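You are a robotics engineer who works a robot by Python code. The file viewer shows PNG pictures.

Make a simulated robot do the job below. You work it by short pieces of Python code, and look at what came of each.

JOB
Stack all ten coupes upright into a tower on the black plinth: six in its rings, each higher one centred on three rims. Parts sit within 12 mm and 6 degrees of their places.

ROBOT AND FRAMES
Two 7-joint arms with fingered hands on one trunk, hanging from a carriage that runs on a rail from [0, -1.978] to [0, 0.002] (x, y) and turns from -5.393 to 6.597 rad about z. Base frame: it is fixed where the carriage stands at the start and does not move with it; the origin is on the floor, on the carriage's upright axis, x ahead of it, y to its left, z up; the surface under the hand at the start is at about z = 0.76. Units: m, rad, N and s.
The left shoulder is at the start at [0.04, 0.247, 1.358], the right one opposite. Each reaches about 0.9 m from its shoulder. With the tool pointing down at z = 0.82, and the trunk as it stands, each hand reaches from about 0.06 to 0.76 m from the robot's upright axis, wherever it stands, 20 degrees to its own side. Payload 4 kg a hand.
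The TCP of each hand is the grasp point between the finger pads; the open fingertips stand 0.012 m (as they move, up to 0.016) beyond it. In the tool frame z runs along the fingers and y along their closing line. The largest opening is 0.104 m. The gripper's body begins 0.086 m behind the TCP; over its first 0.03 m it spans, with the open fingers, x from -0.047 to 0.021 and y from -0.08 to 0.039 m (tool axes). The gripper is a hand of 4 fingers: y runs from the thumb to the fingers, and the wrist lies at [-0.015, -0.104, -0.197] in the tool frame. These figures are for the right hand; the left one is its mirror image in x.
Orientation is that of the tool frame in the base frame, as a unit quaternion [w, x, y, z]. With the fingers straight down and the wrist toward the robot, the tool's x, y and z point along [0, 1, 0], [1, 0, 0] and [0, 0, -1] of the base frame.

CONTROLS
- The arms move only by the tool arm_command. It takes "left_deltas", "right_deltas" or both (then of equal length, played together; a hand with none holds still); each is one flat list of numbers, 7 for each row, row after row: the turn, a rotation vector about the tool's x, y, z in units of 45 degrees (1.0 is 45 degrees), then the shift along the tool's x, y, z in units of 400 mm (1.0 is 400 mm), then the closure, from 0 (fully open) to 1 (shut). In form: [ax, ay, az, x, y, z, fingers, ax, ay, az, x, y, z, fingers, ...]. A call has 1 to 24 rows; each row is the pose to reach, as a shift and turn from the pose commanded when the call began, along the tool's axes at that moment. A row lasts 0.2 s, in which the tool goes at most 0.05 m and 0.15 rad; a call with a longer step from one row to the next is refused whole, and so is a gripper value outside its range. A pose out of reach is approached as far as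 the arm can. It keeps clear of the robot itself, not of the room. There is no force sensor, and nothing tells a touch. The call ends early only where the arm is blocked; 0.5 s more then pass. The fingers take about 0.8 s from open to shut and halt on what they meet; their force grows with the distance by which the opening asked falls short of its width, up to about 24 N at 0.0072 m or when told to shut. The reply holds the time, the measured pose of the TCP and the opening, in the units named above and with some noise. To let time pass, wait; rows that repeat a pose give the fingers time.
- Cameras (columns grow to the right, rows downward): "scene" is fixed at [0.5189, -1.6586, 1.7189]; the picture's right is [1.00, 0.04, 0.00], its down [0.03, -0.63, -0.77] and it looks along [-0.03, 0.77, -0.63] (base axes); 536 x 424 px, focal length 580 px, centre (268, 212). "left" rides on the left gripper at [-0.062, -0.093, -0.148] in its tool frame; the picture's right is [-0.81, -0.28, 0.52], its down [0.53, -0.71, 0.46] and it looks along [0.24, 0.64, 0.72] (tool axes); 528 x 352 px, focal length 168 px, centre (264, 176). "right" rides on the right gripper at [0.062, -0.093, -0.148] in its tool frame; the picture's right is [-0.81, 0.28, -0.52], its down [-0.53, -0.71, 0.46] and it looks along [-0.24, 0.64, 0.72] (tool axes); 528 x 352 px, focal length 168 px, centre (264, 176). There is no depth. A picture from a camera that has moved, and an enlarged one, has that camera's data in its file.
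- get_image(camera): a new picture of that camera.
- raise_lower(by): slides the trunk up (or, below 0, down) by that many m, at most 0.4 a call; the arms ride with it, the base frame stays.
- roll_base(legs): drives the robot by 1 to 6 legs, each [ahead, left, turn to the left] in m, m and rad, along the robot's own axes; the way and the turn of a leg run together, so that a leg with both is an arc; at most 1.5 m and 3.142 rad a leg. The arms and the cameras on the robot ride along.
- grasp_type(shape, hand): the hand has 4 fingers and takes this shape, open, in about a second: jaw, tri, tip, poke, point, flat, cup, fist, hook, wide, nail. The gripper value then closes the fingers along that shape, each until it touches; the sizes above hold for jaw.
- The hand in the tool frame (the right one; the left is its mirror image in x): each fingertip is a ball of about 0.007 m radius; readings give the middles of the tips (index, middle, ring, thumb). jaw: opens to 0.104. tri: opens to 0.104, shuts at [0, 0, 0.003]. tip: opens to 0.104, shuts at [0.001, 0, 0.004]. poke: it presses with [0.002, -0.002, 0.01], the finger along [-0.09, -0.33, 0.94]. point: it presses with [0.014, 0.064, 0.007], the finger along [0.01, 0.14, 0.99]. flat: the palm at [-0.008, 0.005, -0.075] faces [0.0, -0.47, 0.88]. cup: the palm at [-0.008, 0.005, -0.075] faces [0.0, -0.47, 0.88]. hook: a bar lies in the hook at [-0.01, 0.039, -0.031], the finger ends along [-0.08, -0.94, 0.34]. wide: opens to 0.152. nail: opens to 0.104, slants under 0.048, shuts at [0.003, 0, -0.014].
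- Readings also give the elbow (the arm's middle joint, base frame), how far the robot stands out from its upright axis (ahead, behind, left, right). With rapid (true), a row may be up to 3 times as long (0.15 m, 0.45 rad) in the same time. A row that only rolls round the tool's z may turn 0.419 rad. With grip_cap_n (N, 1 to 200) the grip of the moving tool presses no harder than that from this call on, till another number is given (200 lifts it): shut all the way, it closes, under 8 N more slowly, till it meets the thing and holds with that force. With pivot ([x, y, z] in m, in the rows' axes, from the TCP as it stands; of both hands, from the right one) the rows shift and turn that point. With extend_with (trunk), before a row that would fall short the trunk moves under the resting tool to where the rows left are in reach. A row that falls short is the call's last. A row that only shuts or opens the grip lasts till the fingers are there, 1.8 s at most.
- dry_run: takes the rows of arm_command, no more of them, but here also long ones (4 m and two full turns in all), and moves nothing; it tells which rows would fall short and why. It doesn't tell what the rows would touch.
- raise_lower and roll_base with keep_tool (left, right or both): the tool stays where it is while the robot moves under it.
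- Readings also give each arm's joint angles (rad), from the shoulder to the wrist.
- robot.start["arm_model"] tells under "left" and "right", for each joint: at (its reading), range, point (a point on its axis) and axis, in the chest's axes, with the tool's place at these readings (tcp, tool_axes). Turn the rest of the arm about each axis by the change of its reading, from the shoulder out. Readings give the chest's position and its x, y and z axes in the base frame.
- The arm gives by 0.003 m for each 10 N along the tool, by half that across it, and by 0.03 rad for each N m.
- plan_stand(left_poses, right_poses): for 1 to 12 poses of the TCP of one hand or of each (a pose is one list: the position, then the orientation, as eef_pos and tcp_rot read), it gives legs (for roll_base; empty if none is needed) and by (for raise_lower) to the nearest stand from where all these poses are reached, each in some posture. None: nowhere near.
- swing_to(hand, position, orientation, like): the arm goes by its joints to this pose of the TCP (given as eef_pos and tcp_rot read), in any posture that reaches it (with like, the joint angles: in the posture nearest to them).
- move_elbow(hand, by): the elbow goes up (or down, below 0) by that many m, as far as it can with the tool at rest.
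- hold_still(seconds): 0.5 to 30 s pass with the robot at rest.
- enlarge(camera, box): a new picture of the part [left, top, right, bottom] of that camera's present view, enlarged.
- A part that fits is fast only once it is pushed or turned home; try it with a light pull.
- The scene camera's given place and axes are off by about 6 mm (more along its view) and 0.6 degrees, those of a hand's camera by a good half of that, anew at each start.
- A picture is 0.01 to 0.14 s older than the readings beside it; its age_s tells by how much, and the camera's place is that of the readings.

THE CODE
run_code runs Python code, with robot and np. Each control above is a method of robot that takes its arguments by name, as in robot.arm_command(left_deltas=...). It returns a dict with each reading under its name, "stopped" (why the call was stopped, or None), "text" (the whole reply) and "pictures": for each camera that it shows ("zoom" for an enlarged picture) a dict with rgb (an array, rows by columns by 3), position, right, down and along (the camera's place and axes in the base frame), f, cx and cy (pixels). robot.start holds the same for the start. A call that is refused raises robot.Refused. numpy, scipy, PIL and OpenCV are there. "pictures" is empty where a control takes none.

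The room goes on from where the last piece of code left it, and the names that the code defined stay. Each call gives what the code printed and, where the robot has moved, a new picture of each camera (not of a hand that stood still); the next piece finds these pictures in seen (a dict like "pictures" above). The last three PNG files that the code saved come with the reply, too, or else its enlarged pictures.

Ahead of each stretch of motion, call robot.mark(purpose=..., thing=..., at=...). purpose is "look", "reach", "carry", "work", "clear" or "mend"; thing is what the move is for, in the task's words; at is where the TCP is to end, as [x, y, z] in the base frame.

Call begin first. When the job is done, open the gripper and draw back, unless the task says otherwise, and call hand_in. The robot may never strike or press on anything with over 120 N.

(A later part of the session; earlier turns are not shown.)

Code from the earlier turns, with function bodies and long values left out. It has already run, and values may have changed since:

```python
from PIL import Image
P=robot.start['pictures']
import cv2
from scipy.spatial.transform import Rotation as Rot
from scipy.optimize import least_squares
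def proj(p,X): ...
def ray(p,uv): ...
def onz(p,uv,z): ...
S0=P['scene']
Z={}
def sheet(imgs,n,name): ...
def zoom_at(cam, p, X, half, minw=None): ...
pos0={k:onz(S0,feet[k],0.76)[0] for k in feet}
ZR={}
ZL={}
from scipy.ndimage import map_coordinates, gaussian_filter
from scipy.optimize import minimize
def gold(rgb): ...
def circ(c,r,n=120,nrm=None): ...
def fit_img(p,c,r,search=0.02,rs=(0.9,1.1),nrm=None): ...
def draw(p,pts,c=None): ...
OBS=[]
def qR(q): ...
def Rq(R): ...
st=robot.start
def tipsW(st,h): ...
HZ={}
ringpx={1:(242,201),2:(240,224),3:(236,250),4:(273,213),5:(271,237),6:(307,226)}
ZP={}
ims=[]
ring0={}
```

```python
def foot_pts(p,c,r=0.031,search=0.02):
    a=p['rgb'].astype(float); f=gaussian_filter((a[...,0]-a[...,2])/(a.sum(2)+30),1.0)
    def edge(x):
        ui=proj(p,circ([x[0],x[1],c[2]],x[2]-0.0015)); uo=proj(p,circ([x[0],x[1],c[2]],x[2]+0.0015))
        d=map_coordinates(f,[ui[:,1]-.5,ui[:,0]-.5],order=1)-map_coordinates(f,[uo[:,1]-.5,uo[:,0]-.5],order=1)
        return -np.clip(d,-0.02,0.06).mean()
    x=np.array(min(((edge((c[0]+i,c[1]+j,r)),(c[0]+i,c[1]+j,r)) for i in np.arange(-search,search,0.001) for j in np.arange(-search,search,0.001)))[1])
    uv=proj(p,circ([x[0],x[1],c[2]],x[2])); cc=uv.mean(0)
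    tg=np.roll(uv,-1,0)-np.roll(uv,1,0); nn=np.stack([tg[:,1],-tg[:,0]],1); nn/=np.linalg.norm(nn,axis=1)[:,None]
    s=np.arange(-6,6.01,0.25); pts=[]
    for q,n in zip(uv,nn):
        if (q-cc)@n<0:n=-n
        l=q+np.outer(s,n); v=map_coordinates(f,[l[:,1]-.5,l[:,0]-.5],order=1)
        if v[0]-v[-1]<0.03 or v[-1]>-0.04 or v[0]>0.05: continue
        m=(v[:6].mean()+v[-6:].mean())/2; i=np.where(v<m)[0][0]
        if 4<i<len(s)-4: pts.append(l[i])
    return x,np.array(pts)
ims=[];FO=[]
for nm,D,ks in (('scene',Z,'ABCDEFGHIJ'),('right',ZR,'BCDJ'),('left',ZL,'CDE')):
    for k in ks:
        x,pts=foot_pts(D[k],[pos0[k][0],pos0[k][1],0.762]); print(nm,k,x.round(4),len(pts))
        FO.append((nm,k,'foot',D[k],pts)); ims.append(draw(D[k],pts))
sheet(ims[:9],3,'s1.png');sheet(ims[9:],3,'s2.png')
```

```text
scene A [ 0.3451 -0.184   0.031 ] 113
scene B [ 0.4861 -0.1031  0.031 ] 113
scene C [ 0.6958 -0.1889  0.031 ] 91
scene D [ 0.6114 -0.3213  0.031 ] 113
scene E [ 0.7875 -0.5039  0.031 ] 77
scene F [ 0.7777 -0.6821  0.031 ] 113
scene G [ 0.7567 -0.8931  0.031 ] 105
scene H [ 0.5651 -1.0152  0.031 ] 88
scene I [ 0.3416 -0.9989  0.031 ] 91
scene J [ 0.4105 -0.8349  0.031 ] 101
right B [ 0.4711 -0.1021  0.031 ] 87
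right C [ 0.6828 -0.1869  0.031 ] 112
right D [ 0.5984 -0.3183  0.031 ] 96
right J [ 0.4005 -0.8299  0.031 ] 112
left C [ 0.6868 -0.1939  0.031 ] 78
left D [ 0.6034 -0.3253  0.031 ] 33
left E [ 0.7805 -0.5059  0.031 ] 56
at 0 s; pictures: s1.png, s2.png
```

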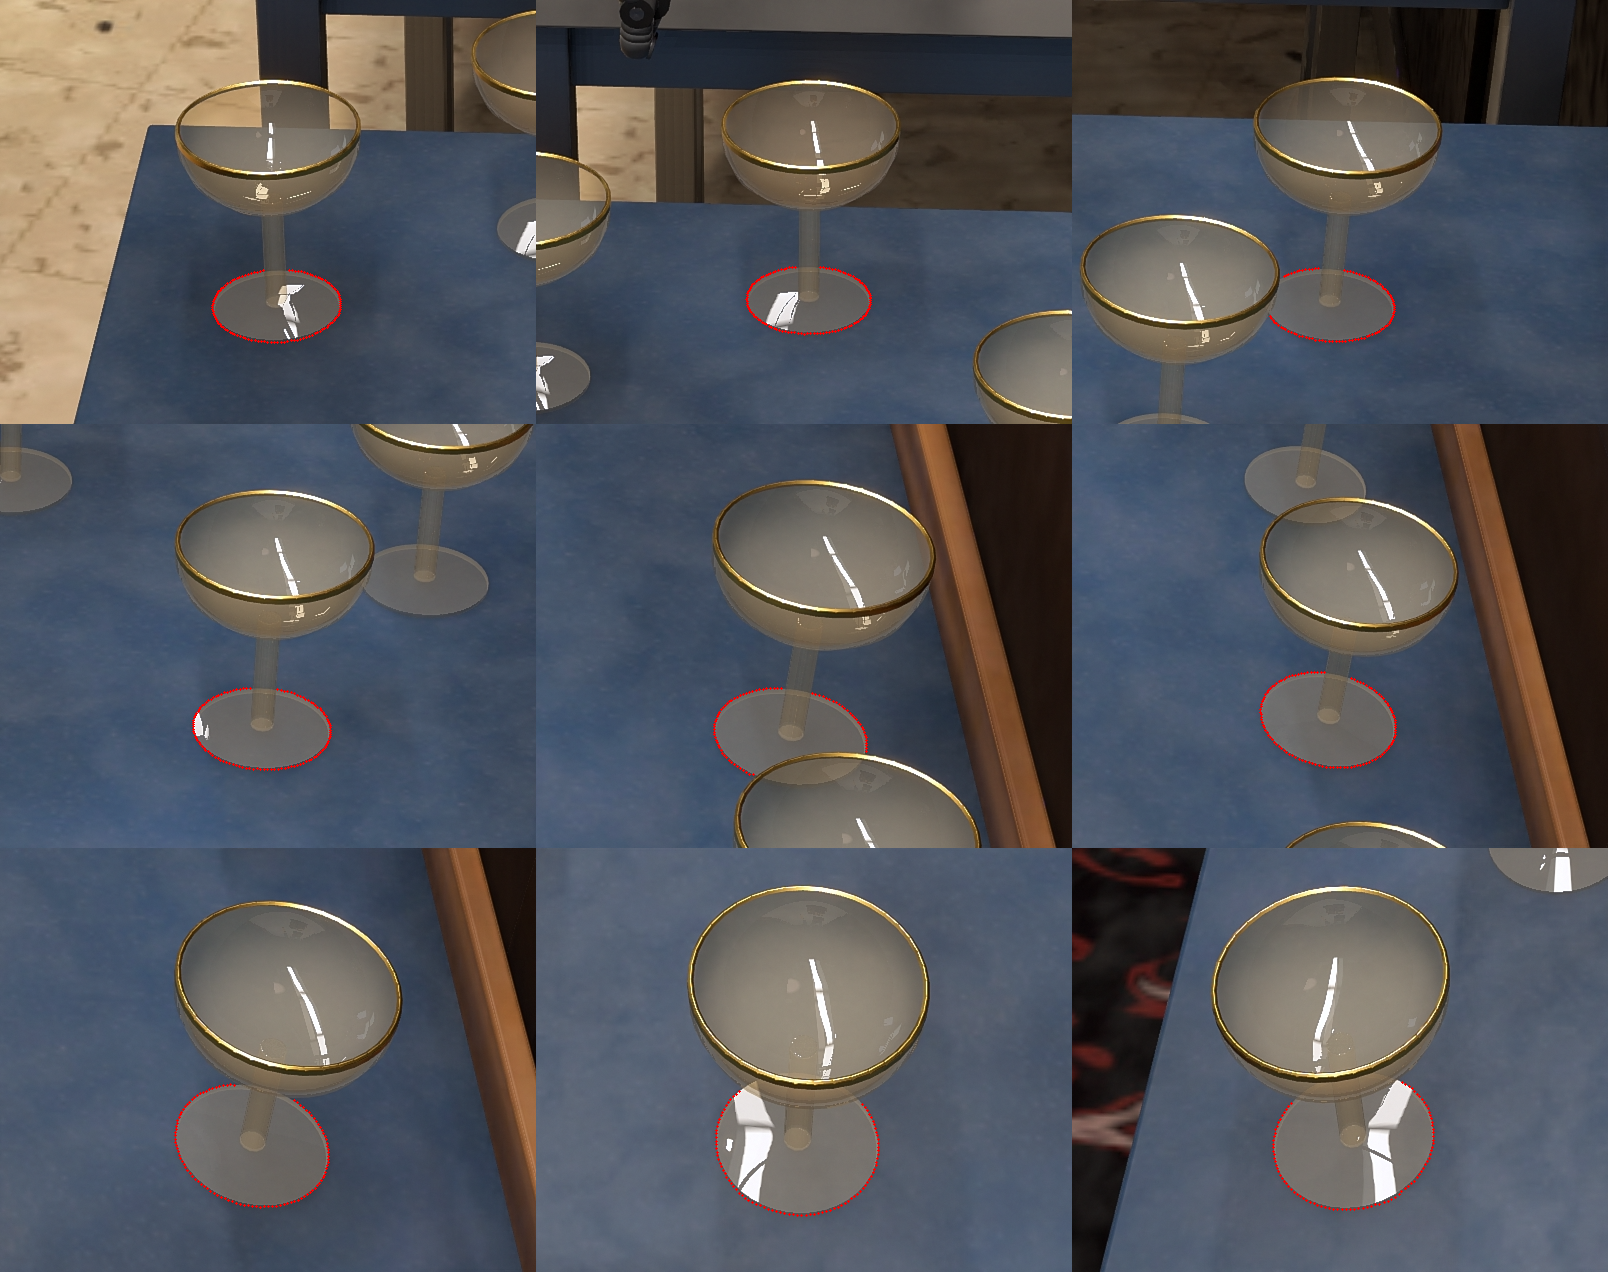

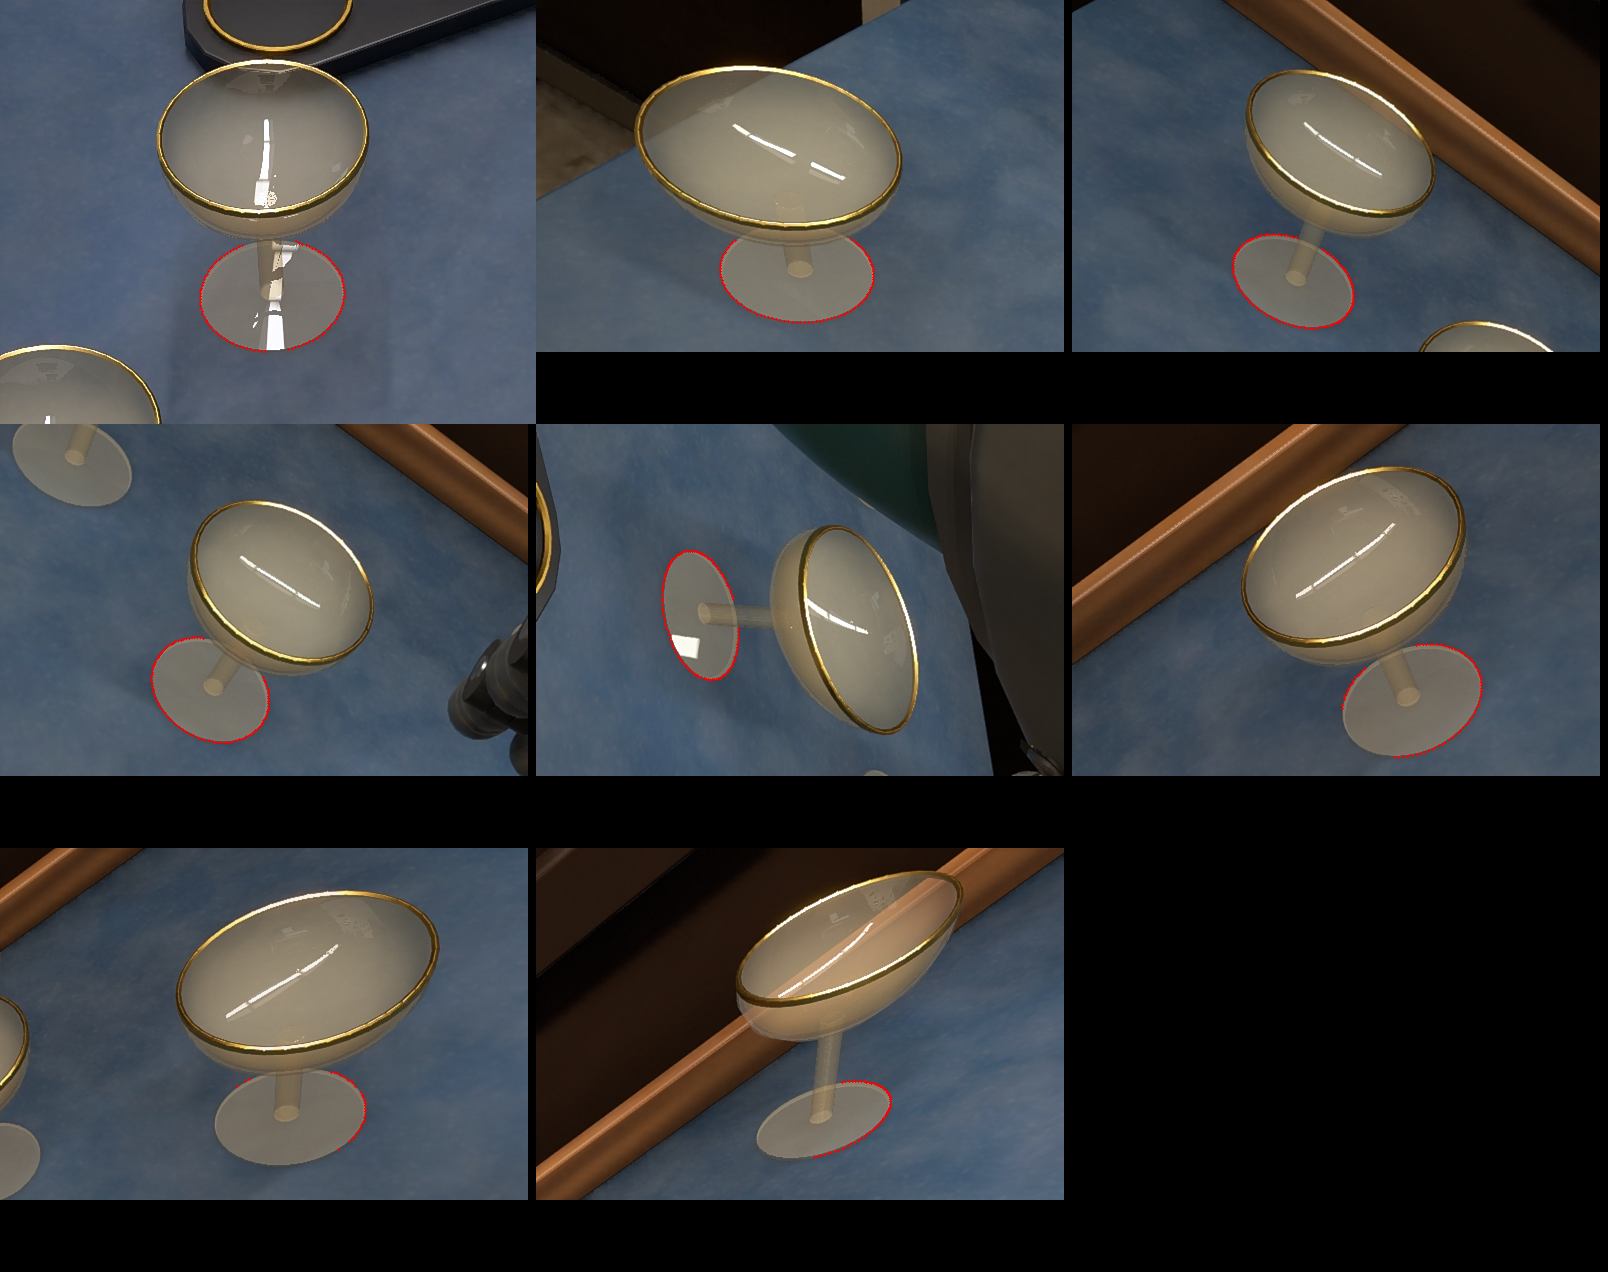

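```python
for k,p in ZR.items(): print(p['position'],p['along'])
def camR(p):
    M=np.stack([p['right'],p['down'],p['along']],1); U,_,Vt=np.linalg.svd(M); return U@Vt
def corr(p,d):
    R=camR(p); q=dict(p); R2=R@Rot.from_rotvec(d[3:]).as_matrix()
    q['position']=p['position']+R@d[:3]; q['right'],q['down'],q['along']=R2.T; return q
def avgcam(ps):
    pos=np.mean([p['position'] for p in ps],0); M=np.mean([camR(p) for p in ps],0); U,_,Vt=np.linalg.svd(M); R=U@Vt
    for p in ps: p['position']=pos; p['right'],p['down'],p['along']=R.T
avgcam(list(ZR.values())); avgcam(list(ZL.values()))
OBS=[o for o in OBS if not (o[0]=='right' and o[1]==5)]+FO
names='ABCDEFGHIJ'
s3=np.sqrt(3)
ringoff={1:(-1/s3,1),2:(-1/s3,0),3:(-1/s3,-1),4:(0.5/s3,.5),5:(0.5/s3,-.5),6:(2/s3,0)}
def ringxy(v,i):
    o=np.array(ringoff[i])*v[3]; c,s=np.cos(v[2]),np.sin(v[2]); return np.array([v[0]+c*o[0]-s*o[1],v[1]+s*o[0]+c*o[1]])
PAR={'scene':np.zeros(6),'right':np.zeros(6),'left':np.zeros(6),'g':np.array([0.871,0.044,0.762,0.031,0.778,0.0354]),'pl':np.array([0.443,-0.56,0,0.0955])}
for k in names: PAR[k]=pos0[k][:2]+[-0.01,0]
def circ_res(p,pts,c,z,r):
    X=onz(p,pts,z); d=X[:,:2]-c; n=np.linalg.norm(d,axis=1)
    Y=np.c_[c+d/n[:,None]*r,np.full(len(n),z)]
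    T=np.c_[-d[:,1]/n,d[:,0]/n,np.zeros(len(n))]
    u=proj(p,Y); t=proj(p,Y+T*1e-4)-u; t/=np.linalg.norm(t,axis=1)[:,None]
    e=pts-u; return e[:,0]*t[:,1]-e[:,1]*t[:,0]
PTS=[] # (cam,pic,uv,world point,sigma px)
PTS.append(('scene',HZ['sr'],np.array([281,543])/1.5,tipsW(st,'right')[3],5))
PTS.append(('scene',HZ['sr'],np.array([585,578])/1.5,tipsW(st,'right')[2],6))
PTS.append(('scene',HZ['sl'],np.array([1024-804,425])/1.5,tipsW(st,'left')[3],7))
PTS.append(('scene',HZ['sl'],np.array([1388-804,441])/1.5,tipsW(st,'left')[0],7))
POSE={} # per-stop pose error names
def bundle(verbose=True):
    keys=list(PAR); sz=[len(PAR[k]) for k in keys]; idx=np.cumsum([0]+sz)
    def un(x): return {k:x[idx[i]:idx[i+1]] for i,k in enumerate(keys)}
    def res(x,split=False):
        v=un(x); out=[]; g=v['g']
        for o in OBS:
            nm,k,kind,p,pts=o[:5]
            d=v[nm]
            if nm!='scene': d=d+v[p.get('stop',nm+'0')]
            q=corr(p,d)
            if kind=='rim': r=circ_res(q,pts,v[k],g[0],g[1])
            elif kind=='foot': r=circ_res(q,pts,v[k],g[2],g[3])
            elif kind=='ring': r=circ_res(q,pts,ringxy(v['pl'],k),g[4],g[5])
            elif kind=='rimP': r=circ_res(q,pts,v[k][:2],v[k][2],g[1])
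            out.append(r/(3. if kind in('rim','rimP') else 5.))
        if split: return out
        for nm,p,uv,X,sg in PTS: out.append((proj(corr(p,v[nm]),X)[0]-uv)/sg)
        out.append(v['scene']/np.array([.005,.005,.01,.008,.008,.008]))
        for h in ('right','left'): out.append(v[h]/np.array([.003,.003,.005,.005,.005,.005]))
        for k in keys:
            if k[:5]=='right' and k!='right' or k[:4]=='left' and k!='left': out.append(v[k]/np.array([.0004]*3+[.001]*3))
        return np.concatenate(out)
    x0=np.concatenate([PAR[k] for k in keys])
    s=least_squares(res,x0,loss='soft_l1',f_scale=1.5,x_scale=0.001)
    PAR.update(un(s.x)); C=np.linalg.pinv(s.jac.T@s.jac); sd=un(np.sqrt(np.diag(C)))
    if verbose:
        for k in keys:
            if not (k[-1].isdigit() and k[0] in 'rl'): print(k,PAR[k].round(4),sd[k].round(4))
        print('rms',[round(float(np.sqrt((r**2).mean())*3),1) for r in res(s.x,True)])
PAR['right0']=np.zeros(6);PAR['left0']=np.zeros(6)
np.set_printoptions(suppress=True,linewidth=160)
bundle()
```

```text
[ 0.2613 -0.3142  1.2096] [ 0.6443 -0.2424 -0.7254]
[ 0.2613 -0.3142  1.2096] [ 0.6443 -0.2424 -0.7254]
[ 0.2613 -0.3142  1.2096] [ 0.6443 -0.2424 -0.7254]
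[ 0.2613 -0.3142  1.2096] [ 0.6443 -0.2424 -0.7254]
[ 0.2613 -0.3142  1.2096] [ 0.6443 -0.2424 -0.7254]
[ 0.2613 -0.3142  1.2096] [ 0.6443 -0.2424 -0.7254]
scene [-0.0004 -0.002  -0.0001 -0.0031 -0.0067 -0.0011] [0.0036 0.0025 0.0079 0.0006 0.0019 0.0016]
right [ 0.0023  0.0005  0.0039 -0.0036  0.0019 -0.0014] [0.0025 0.0014 0.0017 0.0018 0.0018 0.002 ]
left [-0.0008  0.0026 -0.0009 -0.0014  0.0014  0.0035] [0.002  0.0023 0.0019 0.0018 0.0019 0.0021]
g [0.8625 0.0443 0.7597 0.0326 0.7767 0.0353] [0.0022 0.0002 0.0026 0.0002 0.0025 0.0002]
pl [ 0.4441 -0.567  -0.0011  0.0953] [0.0015 0.0025 0.0029 0.0005]
A [ 0.333  -0.1879] [0.0015 0.0025]
B [ 0.4733 -0.1074] [0.0016 0.0027]
C [ 0.6838 -0.1923] [0.0021 0.0026]
D [ 0.5998 -0.3236] [0.0018 0.0024]
E [ 0.777  -0.5052] [0.0025 0.0026]
F [ 0.7678 -0.683 ] [0.0026 0.003 ]
G [ 0.749 -0.893] [0.0028 0.0038]
H [ 0.558  -1.0146] [0.0024 0.0042]
I [ 0.3339 -0.9997] [0.0022 0.0041]
J [ 0.4022 -0.8366] [0.0019 0.0034]
rms [0.7, 0.6, 0.8, 0.6, 0.6, 0.5, 0.5, 0.5, 0.5, 0.5, 0.4, 0.7, 1.0, 0.5, 0.6, 0.5, 0.5, 0.7, 0.6, 1.1, 0.2, 0.2, 0.3, 0.1, 0.2, 0.2, 0.2, 0.2, 0.4, 0.3, 0.3, 0.2, 0.3, 0.2, 0.2, 0.4, 0.3, 0.2, 0.2, 0.2, 0.1, 0.3, 0.2, 0.2, 0.4]
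at 0 s; pictures: none, as the robot has not moved
```

```python
AM=robot.start['arm_model']
def fk(h,q):
    m=AM[h]; R=np.eye(3); t=np.zeros(3); pts=[];axs=[]
    for i in range(7):
        p=np.array(m['point'][i]); a=np.array(m['axis'][i]); a=a/np.linalg.norm(a)
        pts.append(R@p+t); axs.append(R@a)
        Ri=Rot.from_rotvec(a*(q[i]-m['at'][i])).as_matrix()
        t=t+R@(p-Ri@p); R=R@Ri
    return R@np.array(m['tcp'])+t, R@np.array(m['tool_axes']).T, np.array(pts), np.array(axs)
def Rpsi(psi):
    a=np.radians(psi); y=np.array([np.cos(a),np.sin(a),0]); z=np.array([0,0,-1.]); return np.stack([np.cross(y,z),y,z],1)
def Rz(d): return Rot.from_euler('z',d,degrees=True).as_matrix()
def ik(h,X,R,stand,q0,it=60):
    yb,hd,zc=stand; C=Rz(hd); o=np.array([0,yb,zc])
    Xc=C.T@(np.array(X)-o); Rc=C.T@R; q=np.array(q0,float); rg=np.array(AM[h]['range'])
    for _ in range(it):
        p,Rr,pts,axs=fk(h,q)
        e=np.r_[Xc-p,0.3*Rot.from_matrix(Rc@Rr.T).as_rotvec()]
        if np.linalg.norm(e)<2e-4: break
        J=np.vstack([np.cross(axs,p-pts).T,0.3*axs.T])
        dq=J.T@np.linalg.solve(J@J.T+1e-4*np.eye(6),e)
        dq*=min(1,0.4/np.abs(dq).max()); q=np.clip(q+dq,rg[:,0]+.03,rg[:,1]-.03)
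    p,Rr,pts,axs=fk(h,q)
    return q,np.linalg.norm(e),pts@C.T+o,np.minimum(q-rg[:,0],rg[:,1]-q).min()
RG={i:ringxy(PAR['pl'],i) for i in range(1,7)}
print(RG)
for stand in ((-0.45,-25,1.358),(-0.45,-20,1.308),(-0.52,-30,1.358)):
    print(stand)
    for nm,xy,psi in (('B',PAR['B'],0),('R2',RG[2],-30),('A',PAR['A'],0),('R5',RG[5],-82),('D',PAR['D'],-20),('R4',RG[4],-27),('C',PAR['C'],0),('R6',RG[6],-87),('E',PAR['E'],-30),('R3',RG[3],-43),('R1',RG[1],-20),('R5',RG[5],17),('R4',RG[4],-87)):
        for z in (0.857,1.03):
            q,e,pts,mg=ik('left',[*xy,z],Rpsi(psi),stand,AM['left']['at'])
            print(nm,psi,z,q.round(2),round(e,4),'elb',pts[3].round(2),round(mg,2))
```

```text
{1: array([ 0.38915115, -0.47162654]), 2: array([ 0.38904835, -0.56691777]), 3: array([ 0.38894554, -0.662209  ]), 4: array([ 0.47162438, -0.51936119]), 5: array([ 0.47152157, -0.61465242]), 6: array([ 0.5540976 , -0.56709584])}
(-0.45, -25, 1.358)
B 0 0.857 [-0.49  1.74 -0.72  2.04 -0.33 -0.67  2.38] 0.0 elb [0.31 0.04 1.38] 0.48
B 0 1.03 [-1.12  0.66  0.9   2.4   0.73 -1.02  0.56] 0.0001 elb [0.04 0.04 1.24] 0.03
R2 -30 0.857 [ 0.21  0.51 -1.03  1.94 -0.11 -1.25  1.06] 0.0001 elb [ 0.27 -0.15  1.07] 0.57
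R2 -30 1.03 [ 0.34  0.46 -0.88  2.3   0.07 -1.71  0.9 ] 0.0 elb [ 0.3  -0.18  1.08] 0.22
A 0 0.857 [-0.58  1.55 -0.82  2.33 -0.48 -1.1   2.26] 0.0 elb [0.28 0.05 1.32] 0.18
A 0 1.03 [ 0.02  2.54 -1.28  2.48 -0.44 -0.84  2.59] 0.2885 elb [ 0.23 -0.05  1.61] 0.03
R5 -82 0.857 [ 0.62  0.56 -1.14  1.57  0.89 -0.77 -0.15] 0.0 elb [ 0.37 -0.18  1.13] 0.95
R5 -82 1.03 [ 0.65  0.57 -0.84  1.9   0.93 -1.22 -0.07] 0.0 elb [ 0.38 -0.18  1.14] 0.62
D -20 0.857 [ 0.09  1.   -0.59  1.77  0.4  -0.79  0.85] 0.0 elb [ 0.29 -0.02  1.17] 0.74
D -20 1.03 [ 0.03  1.14 -0.21  2.1   0.69 -1.14  0.74] 0.0 elb [0.3  0.01 1.22] 0.41
R4 -27 0.857 [ 0.22  0.62 -0.88  1.89  0.04 -1.14  0.99] 0.0 elb [ 0.29 -0.12  1.09] 0.62
R4 -27 1.03 [ 0.33  0.61 -0.68  2.24  0.24 -1.58  0.83] 0.0001 elb [ 0.31 -0.14  1.1 ] 0.28
C 0 0.857 [ 0.09  1.04 -0.45  1.5   0.51 -0.75  0.9 ] 0.0 elb [ 0.3  -0.01  1.18] 1.01
C 0 1.03 [-0.06  1.27 -0.08  1.83  0.77 -1.04  0.85] 0.0 elb [0.29 0.03 1.26] 0.68
R6 -87 0.857 [ 0.7   0.61 -1.09  1.36  1.28 -0.78 -0.62] 0.0 elb [ 0.38 -0.17  1.15] 1.01
R6 -87 1.03 [ 0.72  0.66 -0.78  1.69  1.19 -1.19 -0.41] 0.0001 elb [ 0.39 -0.16  1.17] 0.82
E -30 0.857 [ 0.85  0.32 -0.75  0.64  0.7  -0.66  0.09] 0.0 elb [ 0.4  -0.28  1.17] 0.6
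E -30 1.03 [ 0.86  0.46 -0.57  1.15  0.61 -1.13  0.2 ] 0.0 elb [ 0.42 -0.23  1.18] 0.86
R3 -43 0.857 [ 0.38  0.32 -1.1   1.71  0.   -1.16  0.86] 0.0 elb [ 0.29 -0.23  1.07] 0.72
R3 -43 1.03 [ 0.5   0.27 -0.95  2.05  0.16 -1.6   0.74] 0.0 elb [ 0.32 -0.26  1.09] 0.41
R1 -20 0.857 [ 0.04  0.73 -0.95  2.12 -0.17 -1.27  1.24] 0.0 elb [ 0.25 -0.07  1.1 ] 0.4
R1 -20 1.03 [ 0.14  0.7  -0.74  2.48  0.07 -1.72  1.04] 0.0113 elb [ 0.28 -0.09  1.1 ] 0.03
R5 17 0.857 [ 0.35  0.08 -0.87  1.47 -0.33 -1.64  1.54] 0.0001 elb [ 0.26 -0.29  1.06] 0.37
R5 17 1.03 [ 0.39 -0.04 -0.7   1.8  -0.46 -1.98  1.2 ] 0.0033 elb [ 0.26 -0.33  1.07] 0.03
R4 -87 0.857 [ 0.56  0.83 -1.13  1.72  1.11 -0.7  -0.38] 0.0001 elb [ 0.36 -0.1   1.16] 0.79
R4 -87 1.03 [ 0.53  0.86 -0.74  2.05  1.15 -1.14 -0.24] 0.0 elb [ 0.36 -0.09  1.17] 0.46
(-0.45, -20, 1.308)
B 0 0.857 [-0.37  1.84 -0.69  2.14 -0.14 -0.63  2.2 ] 0.0 elb [0.28 0.05 1.36] 0.37
B 0 1.03 [-0.94  0.77  0.91  2.43  0.82 -1.22  0.54] 0.0 elb [0.05 0.05 1.17] 0.08
R2 -30 0.857 [ 0.28  0.45 -1.04  2.01 -0.05 -1.36  0.95] 0.0 elb [ 0.26 -0.15  1.02] 0.5
R2 -30 1.03 [ 0.45  0.33 -0.87  2.29  0.13 -1.83  0.82] 0.0 elb [ 0.3  -0.21  1.03] 0.18
A 0 0.857 [-0.57  1.7  -0.72  2.47 -0.35 -1.1   2.19] 0.0002 elb [0.26 0.06 1.31] 0.04
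A 0 1.03 [ 0.53  2.54 -1.38  2.48  0.07 -0.57  1.96] 0.2823 elb [0.08 0.01 1.53] 0.03
R5 -82 0.857 [ 0.67  0.49 -1.1   1.61  0.92 -0.91 -0.18] 0.0 elb [ 0.35 -0.18  1.08] 0.89
R5 -82 1.03 [ 0.75  0.44 -0.82  1.86  0.95 -1.36 -0.09] 0.0 elb [ 0.37 -0.2   1.1 ] 0.65
D -20 0.857 [ 0.2   0.93 -0.57  1.83  0.48 -0.93  0.69] 0.0 elb [ 0.27 -0.02  1.11] 0.69
D -20 1.03 [ 0.27  0.93 -0.25  2.08  0.7  -1.37  0.56] 0.0 elb [ 0.29 -0.02  1.12] 0.43
R4 -27 0.857 [ 0.31  0.56 -0.88  1.95  0.11 -1.25  0.88] 0.0001 elb [ 0.27 -0.12  1.04] 0.56
R4 -27 1.03 [ 0.46  0.47 -0.68  2.22  0.28 -1.71  0.74] 0.0 elb [ 0.31 -0.16  1.05] 0.3
C 0 0.857 [ 0.22  0.97 -0.43  1.55  0.55 -0.91  0.76] 0.0 elb [ 0.28 -0.01  1.12] 0.96
C 0 1.03 [ 0.26  1.03 -0.14  1.81  0.71 -1.3   0.64] 0.0 elb [0.29 0.   1.15] 0.71
R6 -87 0.857 [ 0.75  0.53 -1.05  1.39  1.24 -0.92 -0.6 ] 0.0 elb [ 0.37 -0.17  1.1 ] 0.93
R6 -87 1.03 [ 0.82  0.52 -0.76  1.65  1.18 -1.32 -0.41] 0.0001 elb [ 0.39 -0.17  1.13] 0.68
E -30 0.857 [ 0.92  0.23 -0.73  0.66  0.66 -0.77  0.07] 0.0 elb [ 0.39 -0.27  1.13] 0.62
E -30 1.03 [ 0.99  0.33 -0.58  1.06  0.59 -1.2   0.15] 0.0 elb [ 0.41 -0.24  1.16] 0.73
R3 -43 0.857 [ 0.44  0.25 -1.11  1.77  0.07 -1.26  0.78] 0.0 elb [ 0.28 -0.23  1.02] 0.65
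R3 -43 1.03 [ 0.59  0.15 -0.94  2.03  0.21 -1.7   0.68] 0.0 elb [ 0.31 -0.28  1.05] 0.31
R1 -20 0.857 [ 0.12  0.68 -0.94  2.2  -0.09 -1.37  1.11] 0.0001 elb [ 0.23 -0.07  1.04] 0.31
R1 -20 1.03 [ 0.29  0.55 -0.73  2.48  0.13 -1.87  0.92] 0.0111 elb [ 0.27 -0.12  1.04] 0.03
R5 17 0.857 [ 0.41  0.02 -0.9   1.52 -0.32 -1.72  1.46] 0.0 elb [ 0.25 -0.3   1.02] 0.29
R5 17 1.03 [ 0.4  -0.26 -0.64  1.77 -0.64 -1.98  0.99] 0.0016 elb [ 0.22 -0.37  1.03] 0.03
R4 -87 0.857 [ 0.6   0.75 -1.06  1.77  1.11 -0.87 -0.39] 0.0 elb [ 0.34 -0.1   1.11] 0.74
R4 -87 1.03 [ 0.64  0.71 -0.71  2.02  1.17 -1.32 -0.25] 0.0 elb [ 0.35 -0.11  1.11] 0.49
(-0.52, -30, 1.358)
B 0 0.857 [-0.35  1.83 -1.11  1.93 -0.72 -0.65  2.89] 0.0 elb [ 0.35 -0.06  1.41] 0.11
B 0 1.03 [ 0.44  2.34 -1.56  2.28 -0.47 -0.28  2.5 ] 0.0001 elb [ 0.21 -0.06  1.54] 0.23
R2 -30 0.857 [ 0.03  0.79 -0.93  2.13 -0.12 -1.19  1.18] 0.0 elb [ 0.29 -0.15  1.11] 0.38
R2 -30 1.03 [ 0.12  0.78 -0.7   2.48  0.15 -1.63  0.99] 0.0225 elb [ 0.31 -0.17  1.12] 0.03
A 0 0.857 [-0.67  1.72 -1.    2.25 -0.69 -1.1   2.69] 0.0 elb [ 0.35 -0.06  1.37] 0.26
A 0 1.03 [-0.23  2.45 -1.5   2.48 -0.9  -0.96  2.97] 0.1454 elb [ 0.32 -0.15  1.58] 0.03
R5 -82 0.857 [ 0.47  0.86 -1.06  1.78  0.92 -0.69 -0.12] 0.0 elb [ 0.38 -0.19  1.16] 0.73
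R5 -82 1.03 [ 0.45  0.9  -0.68  2.12  1.03 -1.13 -0.06] 0.0 elb [ 0.38 -0.17  1.17] 0.4
D -20 0.857 [-0.28  1.3  -0.4   1.82  0.39 -0.55  1.09] 0.0 elb [ 0.31 -0.06  1.25] 0.7
D -20 1.03 [-0.68  1.07  0.52  2.15  0.81 -1.03  0.55] 0.0 elb [ 0.24 -0.04  1.23] 0.36
R4 -27 0.857 [ 0.02  0.91 -0.76  2.06  0.05 -1.04  1.12] 0.0 elb [ 0.3  -0.13  1.14] 0.45
R4 -27 1.03 [ 0.03  0.96 -0.42  2.43  0.37 -1.43  0.95] 0.0001 elb [ 0.32 -0.12  1.16] 0.08
C 0 0.857 [-0.25  1.31 -0.35  1.49  0.62 -0.49  1.08] 0.0 elb [ 0.32 -0.06  1.26] 0.91
C 0 1.03 [-0.66  1.1   0.62  1.82  0.85 -1.01  0.59] 0.0001 elb [ 0.26 -0.04  1.24] 0.49
R6 -87 0.857 [ 0.55  0.91 -1.03  1.56  1.39 -0.69 -0.66] 0.0002 elb [ 0.39 -0.18  1.18] 0.95
R6 -87 1.03 [ 0.5   0.99 -0.62  1.89  1.34 -1.09 -0.44] 0.0 elb [ 0.39 -0.16  1.2 ] 0.63
E -30 0.857 [ 0.64  0.63 -0.69  0.98  0.79 -0.7   0.14] 0.0 elb [ 0.41 -0.26  1.15] 0.94
E -30 1.03 [ 0.66  0.74 -0.45  1.37  0.74 -1.13  0.2 ] 0.0 elb [ 0.41 -0.23  1.18] 0.87
R3 -43 0.857 [ 0.22  0.58 -1.01  1.96 -0.01 -1.14  0.93] 0.0 elb [ 0.31 -0.23  1.08] 0.56
R3 -43 1.03 [ 0.34  0.54 -0.83  2.31  0.2  -1.6   0.79] 0.0 elb [ 0.33 -0.25  1.09] 0.2
R1 -20 0.857 [-0.17  1.03 -0.84  2.25 -0.19 -1.16  1.45] 0.0 elb [ 0.28 -0.09  1.17] 0.26
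R1 -20 1.03 [-0.29  1.25 -0.38  2.48  0.21 -1.45  1.36] 0.1318 elb [ 0.31 -0.06  1.24] 0.03
R5 17 0.857 [ 0.19  0.34 -0.79  1.76 -0.27 -1.67  1.57] 0.0 elb [ 0.27 -0.29  1.05] 0.34
R5 17 1.03 [ 0.17  0.06 -0.51  2.09 -0.54 -1.98  1.05] 0.003 elb [ 0.23 -0.36  1.04] 0.03
R4 -87 0.857 [ 0.4   1.13 -1.07  1.87  1.22 -0.54 -0.44] 0.0001 elb [ 0.37 -0.12  1.21] 0.65
R4 -87 1.03 [ 0.23  1.27 -0.53  2.21  1.34 -0.9  -0.3 ] 0.0 elb [ 0.36 -0.09  1.26] 0.3
at 0 s; pictures: none, as the robot has not moved
```

```python
for i in range(4):
    r=robot.get_image(camera='right'); p=r['pictures']['right']
    print({k:v for k,v in r.items() if k not in('pictures',)},p['position'],p['along'])
p1=robot.enlarge(camera='scene',box=[250,205,339,275])['pictures']['zoom']
p2=robot.enlarge(camera='scene',box=[200,215,289,285])['pictures']['zoom']
p3=robot.enlarge(camera='right',box=[205,225,269,268])['pictures']['zoom']
def up(p,s=2): return cv2.resize(p['rgb'],None,fx=s,fy=s,interpolation=cv2.INTER_CUBIC)
def gam(im,g=0.55): return (255*(im/255.)**g).astype(np.uint8)
Image.fromarray(gam(up(p1,2.5))).save('s1.png')
# bowl profile overlay
p=corr(Z['D'],PAR['scene']); im=up(p,3)
for d in (0,0.005,0.01,0.02,0.03,0.036,0.04):
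    for q in proj(p,circ([*PAR['D'],0.8635-d],0.0452*np.sqrt(1-(d/0.043)**2),80))*3: cv2.circle(im,(int(q[0]),int(q[1])),1,(255,0,0),-1)
Image.fromarray(im[150:1100,400:1250]).save('s2.png')
```

```text
{'stopped': None, 'text': 'taken', 'taken': ''} [ 0.2613 -0.3142  1.2096] [ 0.6443 -0.2424 -0.7254]
{'stopped': None, 'text': 'taken', 'taken': ''} [ 0.2613 -0.3142  1.2096] [ 0.6443 -0.2424 -0.7254]
{'stopped': None, 'text': 'taken', 'taken': ''} [ 0.2613 -0.3142  1.2096] [ 0.6443 -0.2424 -0.7254]
{'stopped': None, 'text': 'taken', 'taken': ''} [ 0.2613 -0.3142  1.2096] [ 0.6443 -0.2424 -0.7254]
at 0 s; pictures: s1.png, s2.png
```

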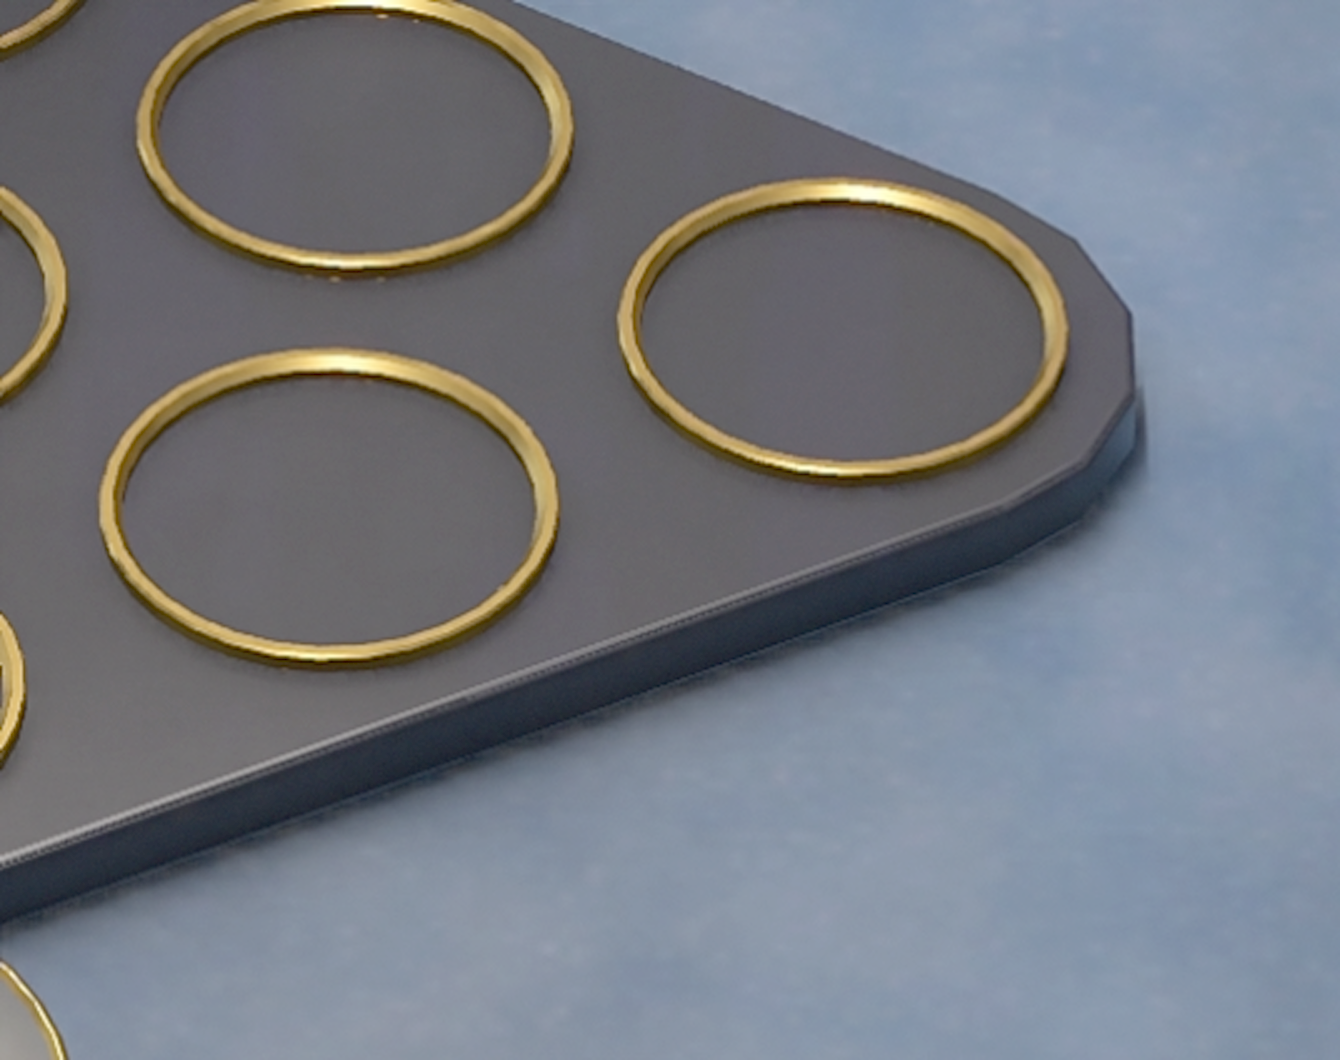

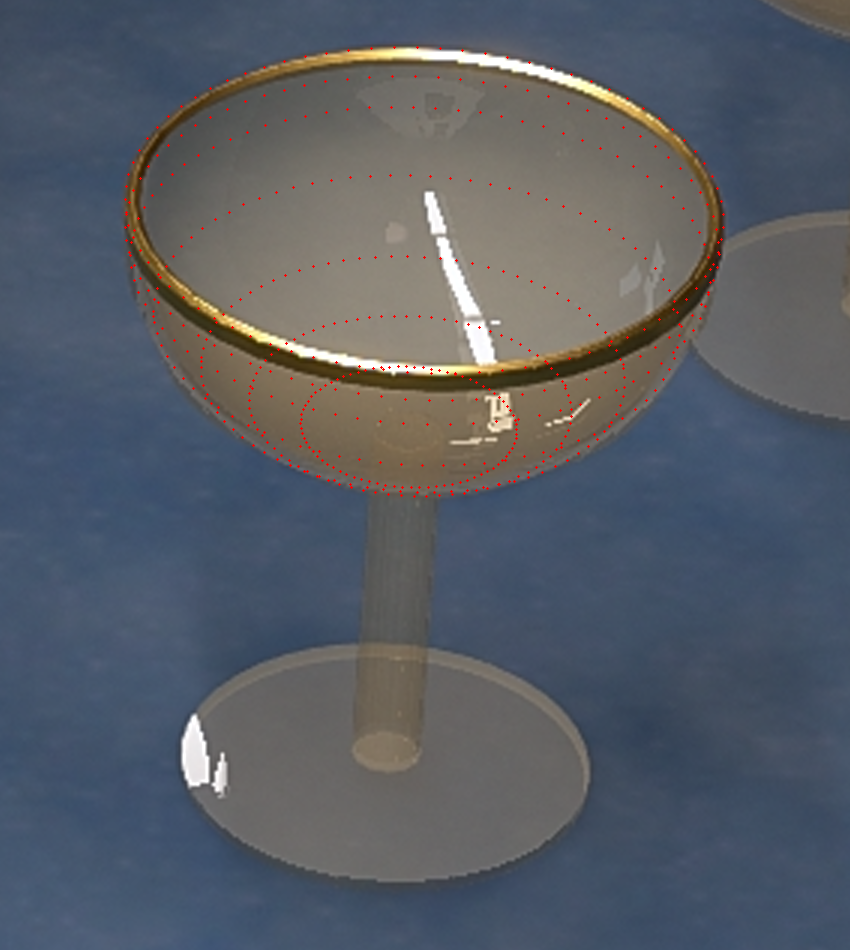

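```python
CMD={'left':[np.array([0.456,-0.0584,1.0202]),0.0,0.0],'right':[np.array([0.3524,-0.3747,1.062]),0.0,0.0]}  # pos, psi, grip
LAST=dict(robot.start); LOG=[]
from scipy.interpolate import CubicSpline, PchipInterpolator
def path(h,wps,v=0.04,w=7.5,n=None,grip=None):
    # wps: list of (pos,psi); smooth path with ease in and out
    Ps=np.array([np.r_[CMD[h][0],CMD[h][1]]]+[np.r_[p,a] for p,a in wps],float)
    d=np.maximum(np.linalg.norm(np.diff(Ps[:,:3],axis=0),axis=1)/v,np.abs(np.diff(Ps[:,3]))/w)+1e-6
    s=np.r_[0,np.cumsum(d)]; f=PchipInterpolator(s,Ps,axis=0)
    ss=np.linspace(0,s[-1],600); Q=f(ss)
    L=np.r_[0,np.cumsum(np.maximum(np.linalg.norm(np.diff(Q[:,:3],axis=0),axis=1)/v,np.abs(np.diff(Q[:,3]))/w))+1e-9*np.arange(1,600)]
    if n is None: n=max(2,int(np.ceil(L[-1]+1.4)))
    i=np.arange(n)+.5; sp=np.minimum(1,np.minimum(i+.2,n-i)/1.6); u=np.cumsum(sp)/sp.sum()
    out=f(np.interp(u*L[-1],L,ss)); g=CMD[h][2] if grip is None else grip
    return [(o[:3],o[3],g) for o in out]
def rows(h,poses):
    p0,a0,_=CMD[h]; R0=Rpsi(a0); o=[]
    for p,a,g in poses: o+=[0,0,float(-(a-a0)/45)]+[float(x) for x in R0.T@(np.array(p)-p0)/0.4]+[float(g)]
    return o
def report(r,hs):
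    for h in hs:
        R=qR(r[h+'_tcp_rot']); e=Rot.from_matrix(R@Rpsi(CMD[h][1]).T).as_rotvec()
        print(h,'pos',r[h+'_eef_pos'],'err mm',((np.array(r[h+'_eef_pos'])-CMD[h][0])*1000).round(1),'rot err deg',np.degrees(e).round(2),'w',r[h+'_gripper_width'],'q',r[h+'_joint angles'],'elb',r[h+'_elbow'])
    print('t',r['time'],'stopped',r['stopped'],'chest',r['chest position'])
def go(left=None,right=None,dry=False,**kw):
    global LAST
    a={}; n=max(len(left or []),len(right or []))
    for h,ps in (('left',left),('right',right)):
        if ps: a[h+'_deltas']=rows(h,list(ps)+[ps[-1]]*(n-len(ps)))
    if dry: print(robot.dry_run(**a)['text']); return
    r=robot.arm_command(**a,**kw); hs=[]
    for h,ps in (('left',left),('right',right)):
        if ps: CMD[h]=[np.array(ps[-1][0]),ps[-1][1],ps[-1][2]]; hs.append(h)
    LAST=r; LOG.append(r); report(r,hs)
    if r['stopped'] or 'short' in r['text']: print(r['text'])
    return r
GOFF={'left':np.array([0.005,0.001,0]),'right':np.array([-0.005,0.001,0])}
def tcp_for(h,xy,z,psi,off=None):
    return np.array([xy[0],xy[1],z])-Rpsi(psi)@(GOFF[h] if off is None else off)
tg=tcp_for('left',PAR['B'],0.905,-25)
ps=path('left',[(tg+[0,0.004,0.04],-20),(tg,-25)])
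for p in ps: print(p)
go(left=ps,dry=True)
robot.mark(purpose='reach',thing='coupe',at=[float(x) for x in tcp_for('left',PAR['B'],0.857,-25)])
r=go(left=ps)
print(r['text']); print({k:(v['position'],v['along']) for k,v in r['pictures'].items()})
```

```text
(array([ 0.45854052, -0.0663317 ,  1.01426559]), np.float64(-2.587369816758325), 0.0)
(array([ 0.46402389, -0.08352366,  0.99700524]), np.float64(-8.501344544196966), 0.0)
(array([ 0.46841983, -0.09824081,  0.97375053]), np.float64(-14.415321141144817), 0.0)
(array([ 0.47026462, -0.10765496,  0.94418902]), np.float64(-20.137564819353933), 0.0)
(array([ 0.47026462, -0.11121744,  0.91485089]), np.float64(-23.98153655641279), 0.0)
(array([ 0.47026462, -0.11151306,  0.905     ]), np.float64(-24.999999999999996), 0.0)
every row is in reach
left fingertips at the last pose, as now bent (base frame): [[0.52, -0.142, 0.902], [0.528, -0.127, 0.901], [0.536, -0.112, 0.905], [0.417, -0.087, 0.903]]
left pos [0.4714, -0.1144, 0.9039] err mm [ 1.1 -2.9 -1.1] rot err deg [ 0.28 -0.23 -0.07] w 0.1038 q [0.522, 0.105, -1.114, 1.56, 0.093, -1.204, 0.731] elb [0.2141, 0.2552, 1.0821]
t 1.7 stopped None chest [-0.0006, -0.0017, 1.3578]
time: 1.7
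left_eef_pos: [0.4714, -0.1144, 0.9039]
left_tcp_rot: [-0.001, 0.844, 0.537, 0.003]
left_gripper_width: 0.1038
left_shape: jaw
left_fingertips: [[-0.0061, 0.0577, 0.003], [0.0107, 0.0593, 0.0043], [0.0279, 0.0593, 0.0], [-0.0011, -0.059, 0.0023]]
left_joint angles: [0.522, 0.105, -1.114, 1.56, 0.093, -1.204, 0.731]
left_elbow: [0.2141, 0.2552, 1.0821]
right_eef_pos: [0.352, -0.3753, 1.0619]
right_tcp_rot: [0.0, 0.707, 0.707, -0.001]
right_gripper_width: 0.1037
right_shape: jaw
right_fingertips: [[0.0057, 0.0575, 0.0027], [-0.01, 0.0592, 0.0039], [-0.0283, 0.0588, -0.0002], [-0.0003, -0.0593, 0.0021]]
right_joint angles: [0.047, 2.149, -0.689, 2.508, 0.38, -0.49, 1.674]
right_elbow: [0.0557, -0.5341, 1.5185]
left joints allow a turn about the tool's z of: [2.269, -0.698]
trunk travel left (down, up): [-0.48, 0.283]
robot x, y, heading: [0.002, -0.0006, -0.001]
stands out: [0.549, 0.094, 0.324, 0.612]
chest position: [-0.0006, -0.0017, 1.3578]
chest axes: [[1.0, 0.0, -0.0001], [0.0, 1.0, -0.0001], [0.0001, 0.0001, 1.0]]
{}
at 2 s; pictures: scene, left
```

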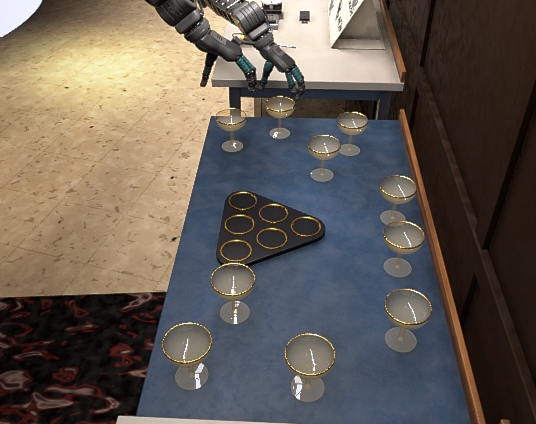

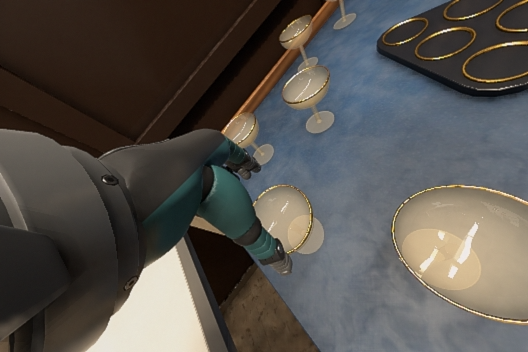

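```python
def toolcam(h,p,X,R): return R.T@(p['position']-X), R.T@camR(p)
def fkW(h,r):
    p,R,pts,_=fk(h,r[h+'_joint angles']); C=np.array(r['chest axes']).T
    return np.array(r['chest position'])+C@p, C@R
for r,p in ((robot.start,P['left']),(LAST,seen['left'])):
    X=np.array(r['left_eef_pos']);R=qR(r['left_tcp_rot'])
    a,b=toolcam('left',p,X,R); print(a.round(4),b.T.round(4).ravel(), 'fk',fkW('left',r)[0].round(4),X)
def shoot(cam,X,rad,p=None):
    p=p or robot.get_image(camera=cam)['pictures'][cam]
    uv=proj(corr(p,PAR[cam]),circ(X,rad,24)); H,W=(424,536) if cam=='scene' else (352,528)
    c=(uv.max(0)+uv.min(0))/2; e=uv.max(0)-uv.min(0); w=min(W,max(e[0],e[1]*W/H,W/6)); h=w*H/W
    l=np.clip(c[0]-w/2,0,W-w); t=np.clip(c[1]-h/2,0,H-h)
    return robot.enlarge(camera=cam,box=[int(l),int(t),int(l+w),int(t+h)])['pictures']['zoom']
def visible(p,X,r):
    if ((circ(X,r,24)-p['position'])@p['along']).min()<0.03: return 0
    uv=proj(p,circ(X,r,24)); H,W=p['rgb'].shape[:2]
    return ((uv[:,0]>0)&(uv[:,0]<W)&(uv[:,1]>0)&(uv[:,1]<H)).mean()
def observe(cam,stop,items,minpts=45,search=0.004):
    p0=robot.get_image(camera=cam)['pictures'][cam]; ims=[]; g=PAR['g']
    if cam!='scene' and stop not in PAR: PAR[stop]=np.zeros(6)
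    for k in items:
        if isinstance(k,int): X=np.r_[ringxy(PAR['pl'],k),g[4]]; rad=g[5]; kind='ring'
        elif len(PAR[k])==3: X=PAR[k].copy(); rad=g[1]; kind='rimP'
        else: X=np.r_[PAR[k],g[0]]; rad=g[1]; kind='rim'
        if visible(corr(p0,PAR[cam]),X,rad)<0.5: print(k,'not in view'); continue
        p=shoot(cam,X,rad*1.3,p0); p['stop']=stop
        x,pts,sc=fit_img(corr(p,PAR[cam]),X,rad,search=search,rs=(0.985,1.015))
        print(cam,k,'d mm',((x[:2]-X[:2])*1000).round(1),'r',x[2].round(4),len(pts),round(sc,2))
        if len(pts)>=minpts: OBS.append((cam,k,kind,p,pts))
        ims.append(draw(p,pts))
    return ims
ims=observe('left','left1',['A','B','C','D','E',1,4,6,2,5])
zz=[robot.enlarge(camera='scene',box=[240,55,329,150])['pictures']['zoom'],shoot('right',[*PAR['B'],0.88],0.09)]
sheet(ims+[z['rgb'] for z in zz],4,'s1.png')
bundle()
```

```text
[-0.0621 -0.0927 -0.1483] [-0.8113 -0.2767  0.515   0.5326 -0.7131  0.4559  0.2411  0.6442  0.7259] fk [ 0.4554 -0.0598  1.0206] [ 0.456  -0.0587  1.0197]
[-0.0606 -0.0931 -0.1488] [-0.8119 -0.2748  0.515   0.5307 -0.7149  0.4553  0.2431  0.643   0.7263] fk [ 0.47   -0.1138  0.9039] [ 0.4714 -0.1144  0.9039]
left A d mm [ 1.5 -0.2] r 0.0446 79 0.41
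left B d mm [2.6 0.6] r 0.0447 75 0.49
left C d mm [ 4.9 -0.2] r 0.0446 51 0.55
left D d mm [ 4.1 -1.4] r 0.0445 87 0.77
left E d mm [ 5.2 -2.4] r 0.0447 87 0.71
left 1 d mm [ 2.  -2.3] r 0.0355 21 0.69
left 4 d mm [ 2.3 -2.3] r 0.0356 22 0.95
left 6 d mm [ 2.7 -1.8] r 0.0353 78 0.87
2 not in view
left 5 d mm [ 2.6 -2.4] r 0.0353 19 0.55
scene [-0.0009 -0.0047  0.0102 -0.0032 -0.0064 -0.0011] [0.0036 0.0023 0.007  0.0006 0.0019 0.0016]
right [ 0.0036  0.0003  0.0054 -0.0035  0.0022 -0.0012] [0.0018 0.0012 0.0015 0.0017 0.0017 0.002 ]
left [ 0.0016  0.0007 -0.0009 -0.0011  0.002   0.0034] [0.0012 0.0015 0.0014 0.0016 0.0016 0.0019]
g [0.865  0.0439 0.763  0.0323 0.7799 0.035 ] [0.0017 0.0002 0.002  0.0002 0.0019 0.0002]
pl [ 0.444  -0.5663 -0.0013  0.0945] [0.0013 0.0021 0.0028 0.0004]
A [ 0.334  -0.1904] [0.0011 0.0013]
B [ 0.4731 -0.1105] [0.0012 0.0014]
C [ 0.6819 -0.1947] [0.0017 0.0015]
D [ 0.5986 -0.325 ] [0.0014 0.0016]
E [ 0.7743 -0.505 ] [0.0021 0.0022]
F [ 0.7652 -0.6814] [0.0023 0.0027]
G [ 0.7465 -0.8897] [0.0025 0.0035]
H [ 0.5569 -1.0103] [0.0023 0.0038]
I [ 0.3347 -0.9955] [0.0021 0.0037]
J [ 0.4024 -0.8337] [0.0018 0.0031]
rms [0.7, 0.6, 0.8, 0.6, 0.6, 0.5, 0.5, 0.5, 0.5, 0.5, 0.4, 0.7, 1.0, 0.5, 0.6, 0.4, 0.5, 0.8, 0.6, 1.1, 0.2, 0.2, 0.3, 0.1, 0.2, 0.2, 0.2, 0.2, 0.4, 0.3, 0.3, 0.2, 0.3, 0.2, 0.2, 0.4, 0.3, 0.2, 0.2, 0.2, 0.1, 0.3, 0.2, 0.2, 0.4, 0.4, 0.4, 0.6, 0.5, 0.9, 0.4]
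at 2 s; pictures: none, as the robot has not moved
```

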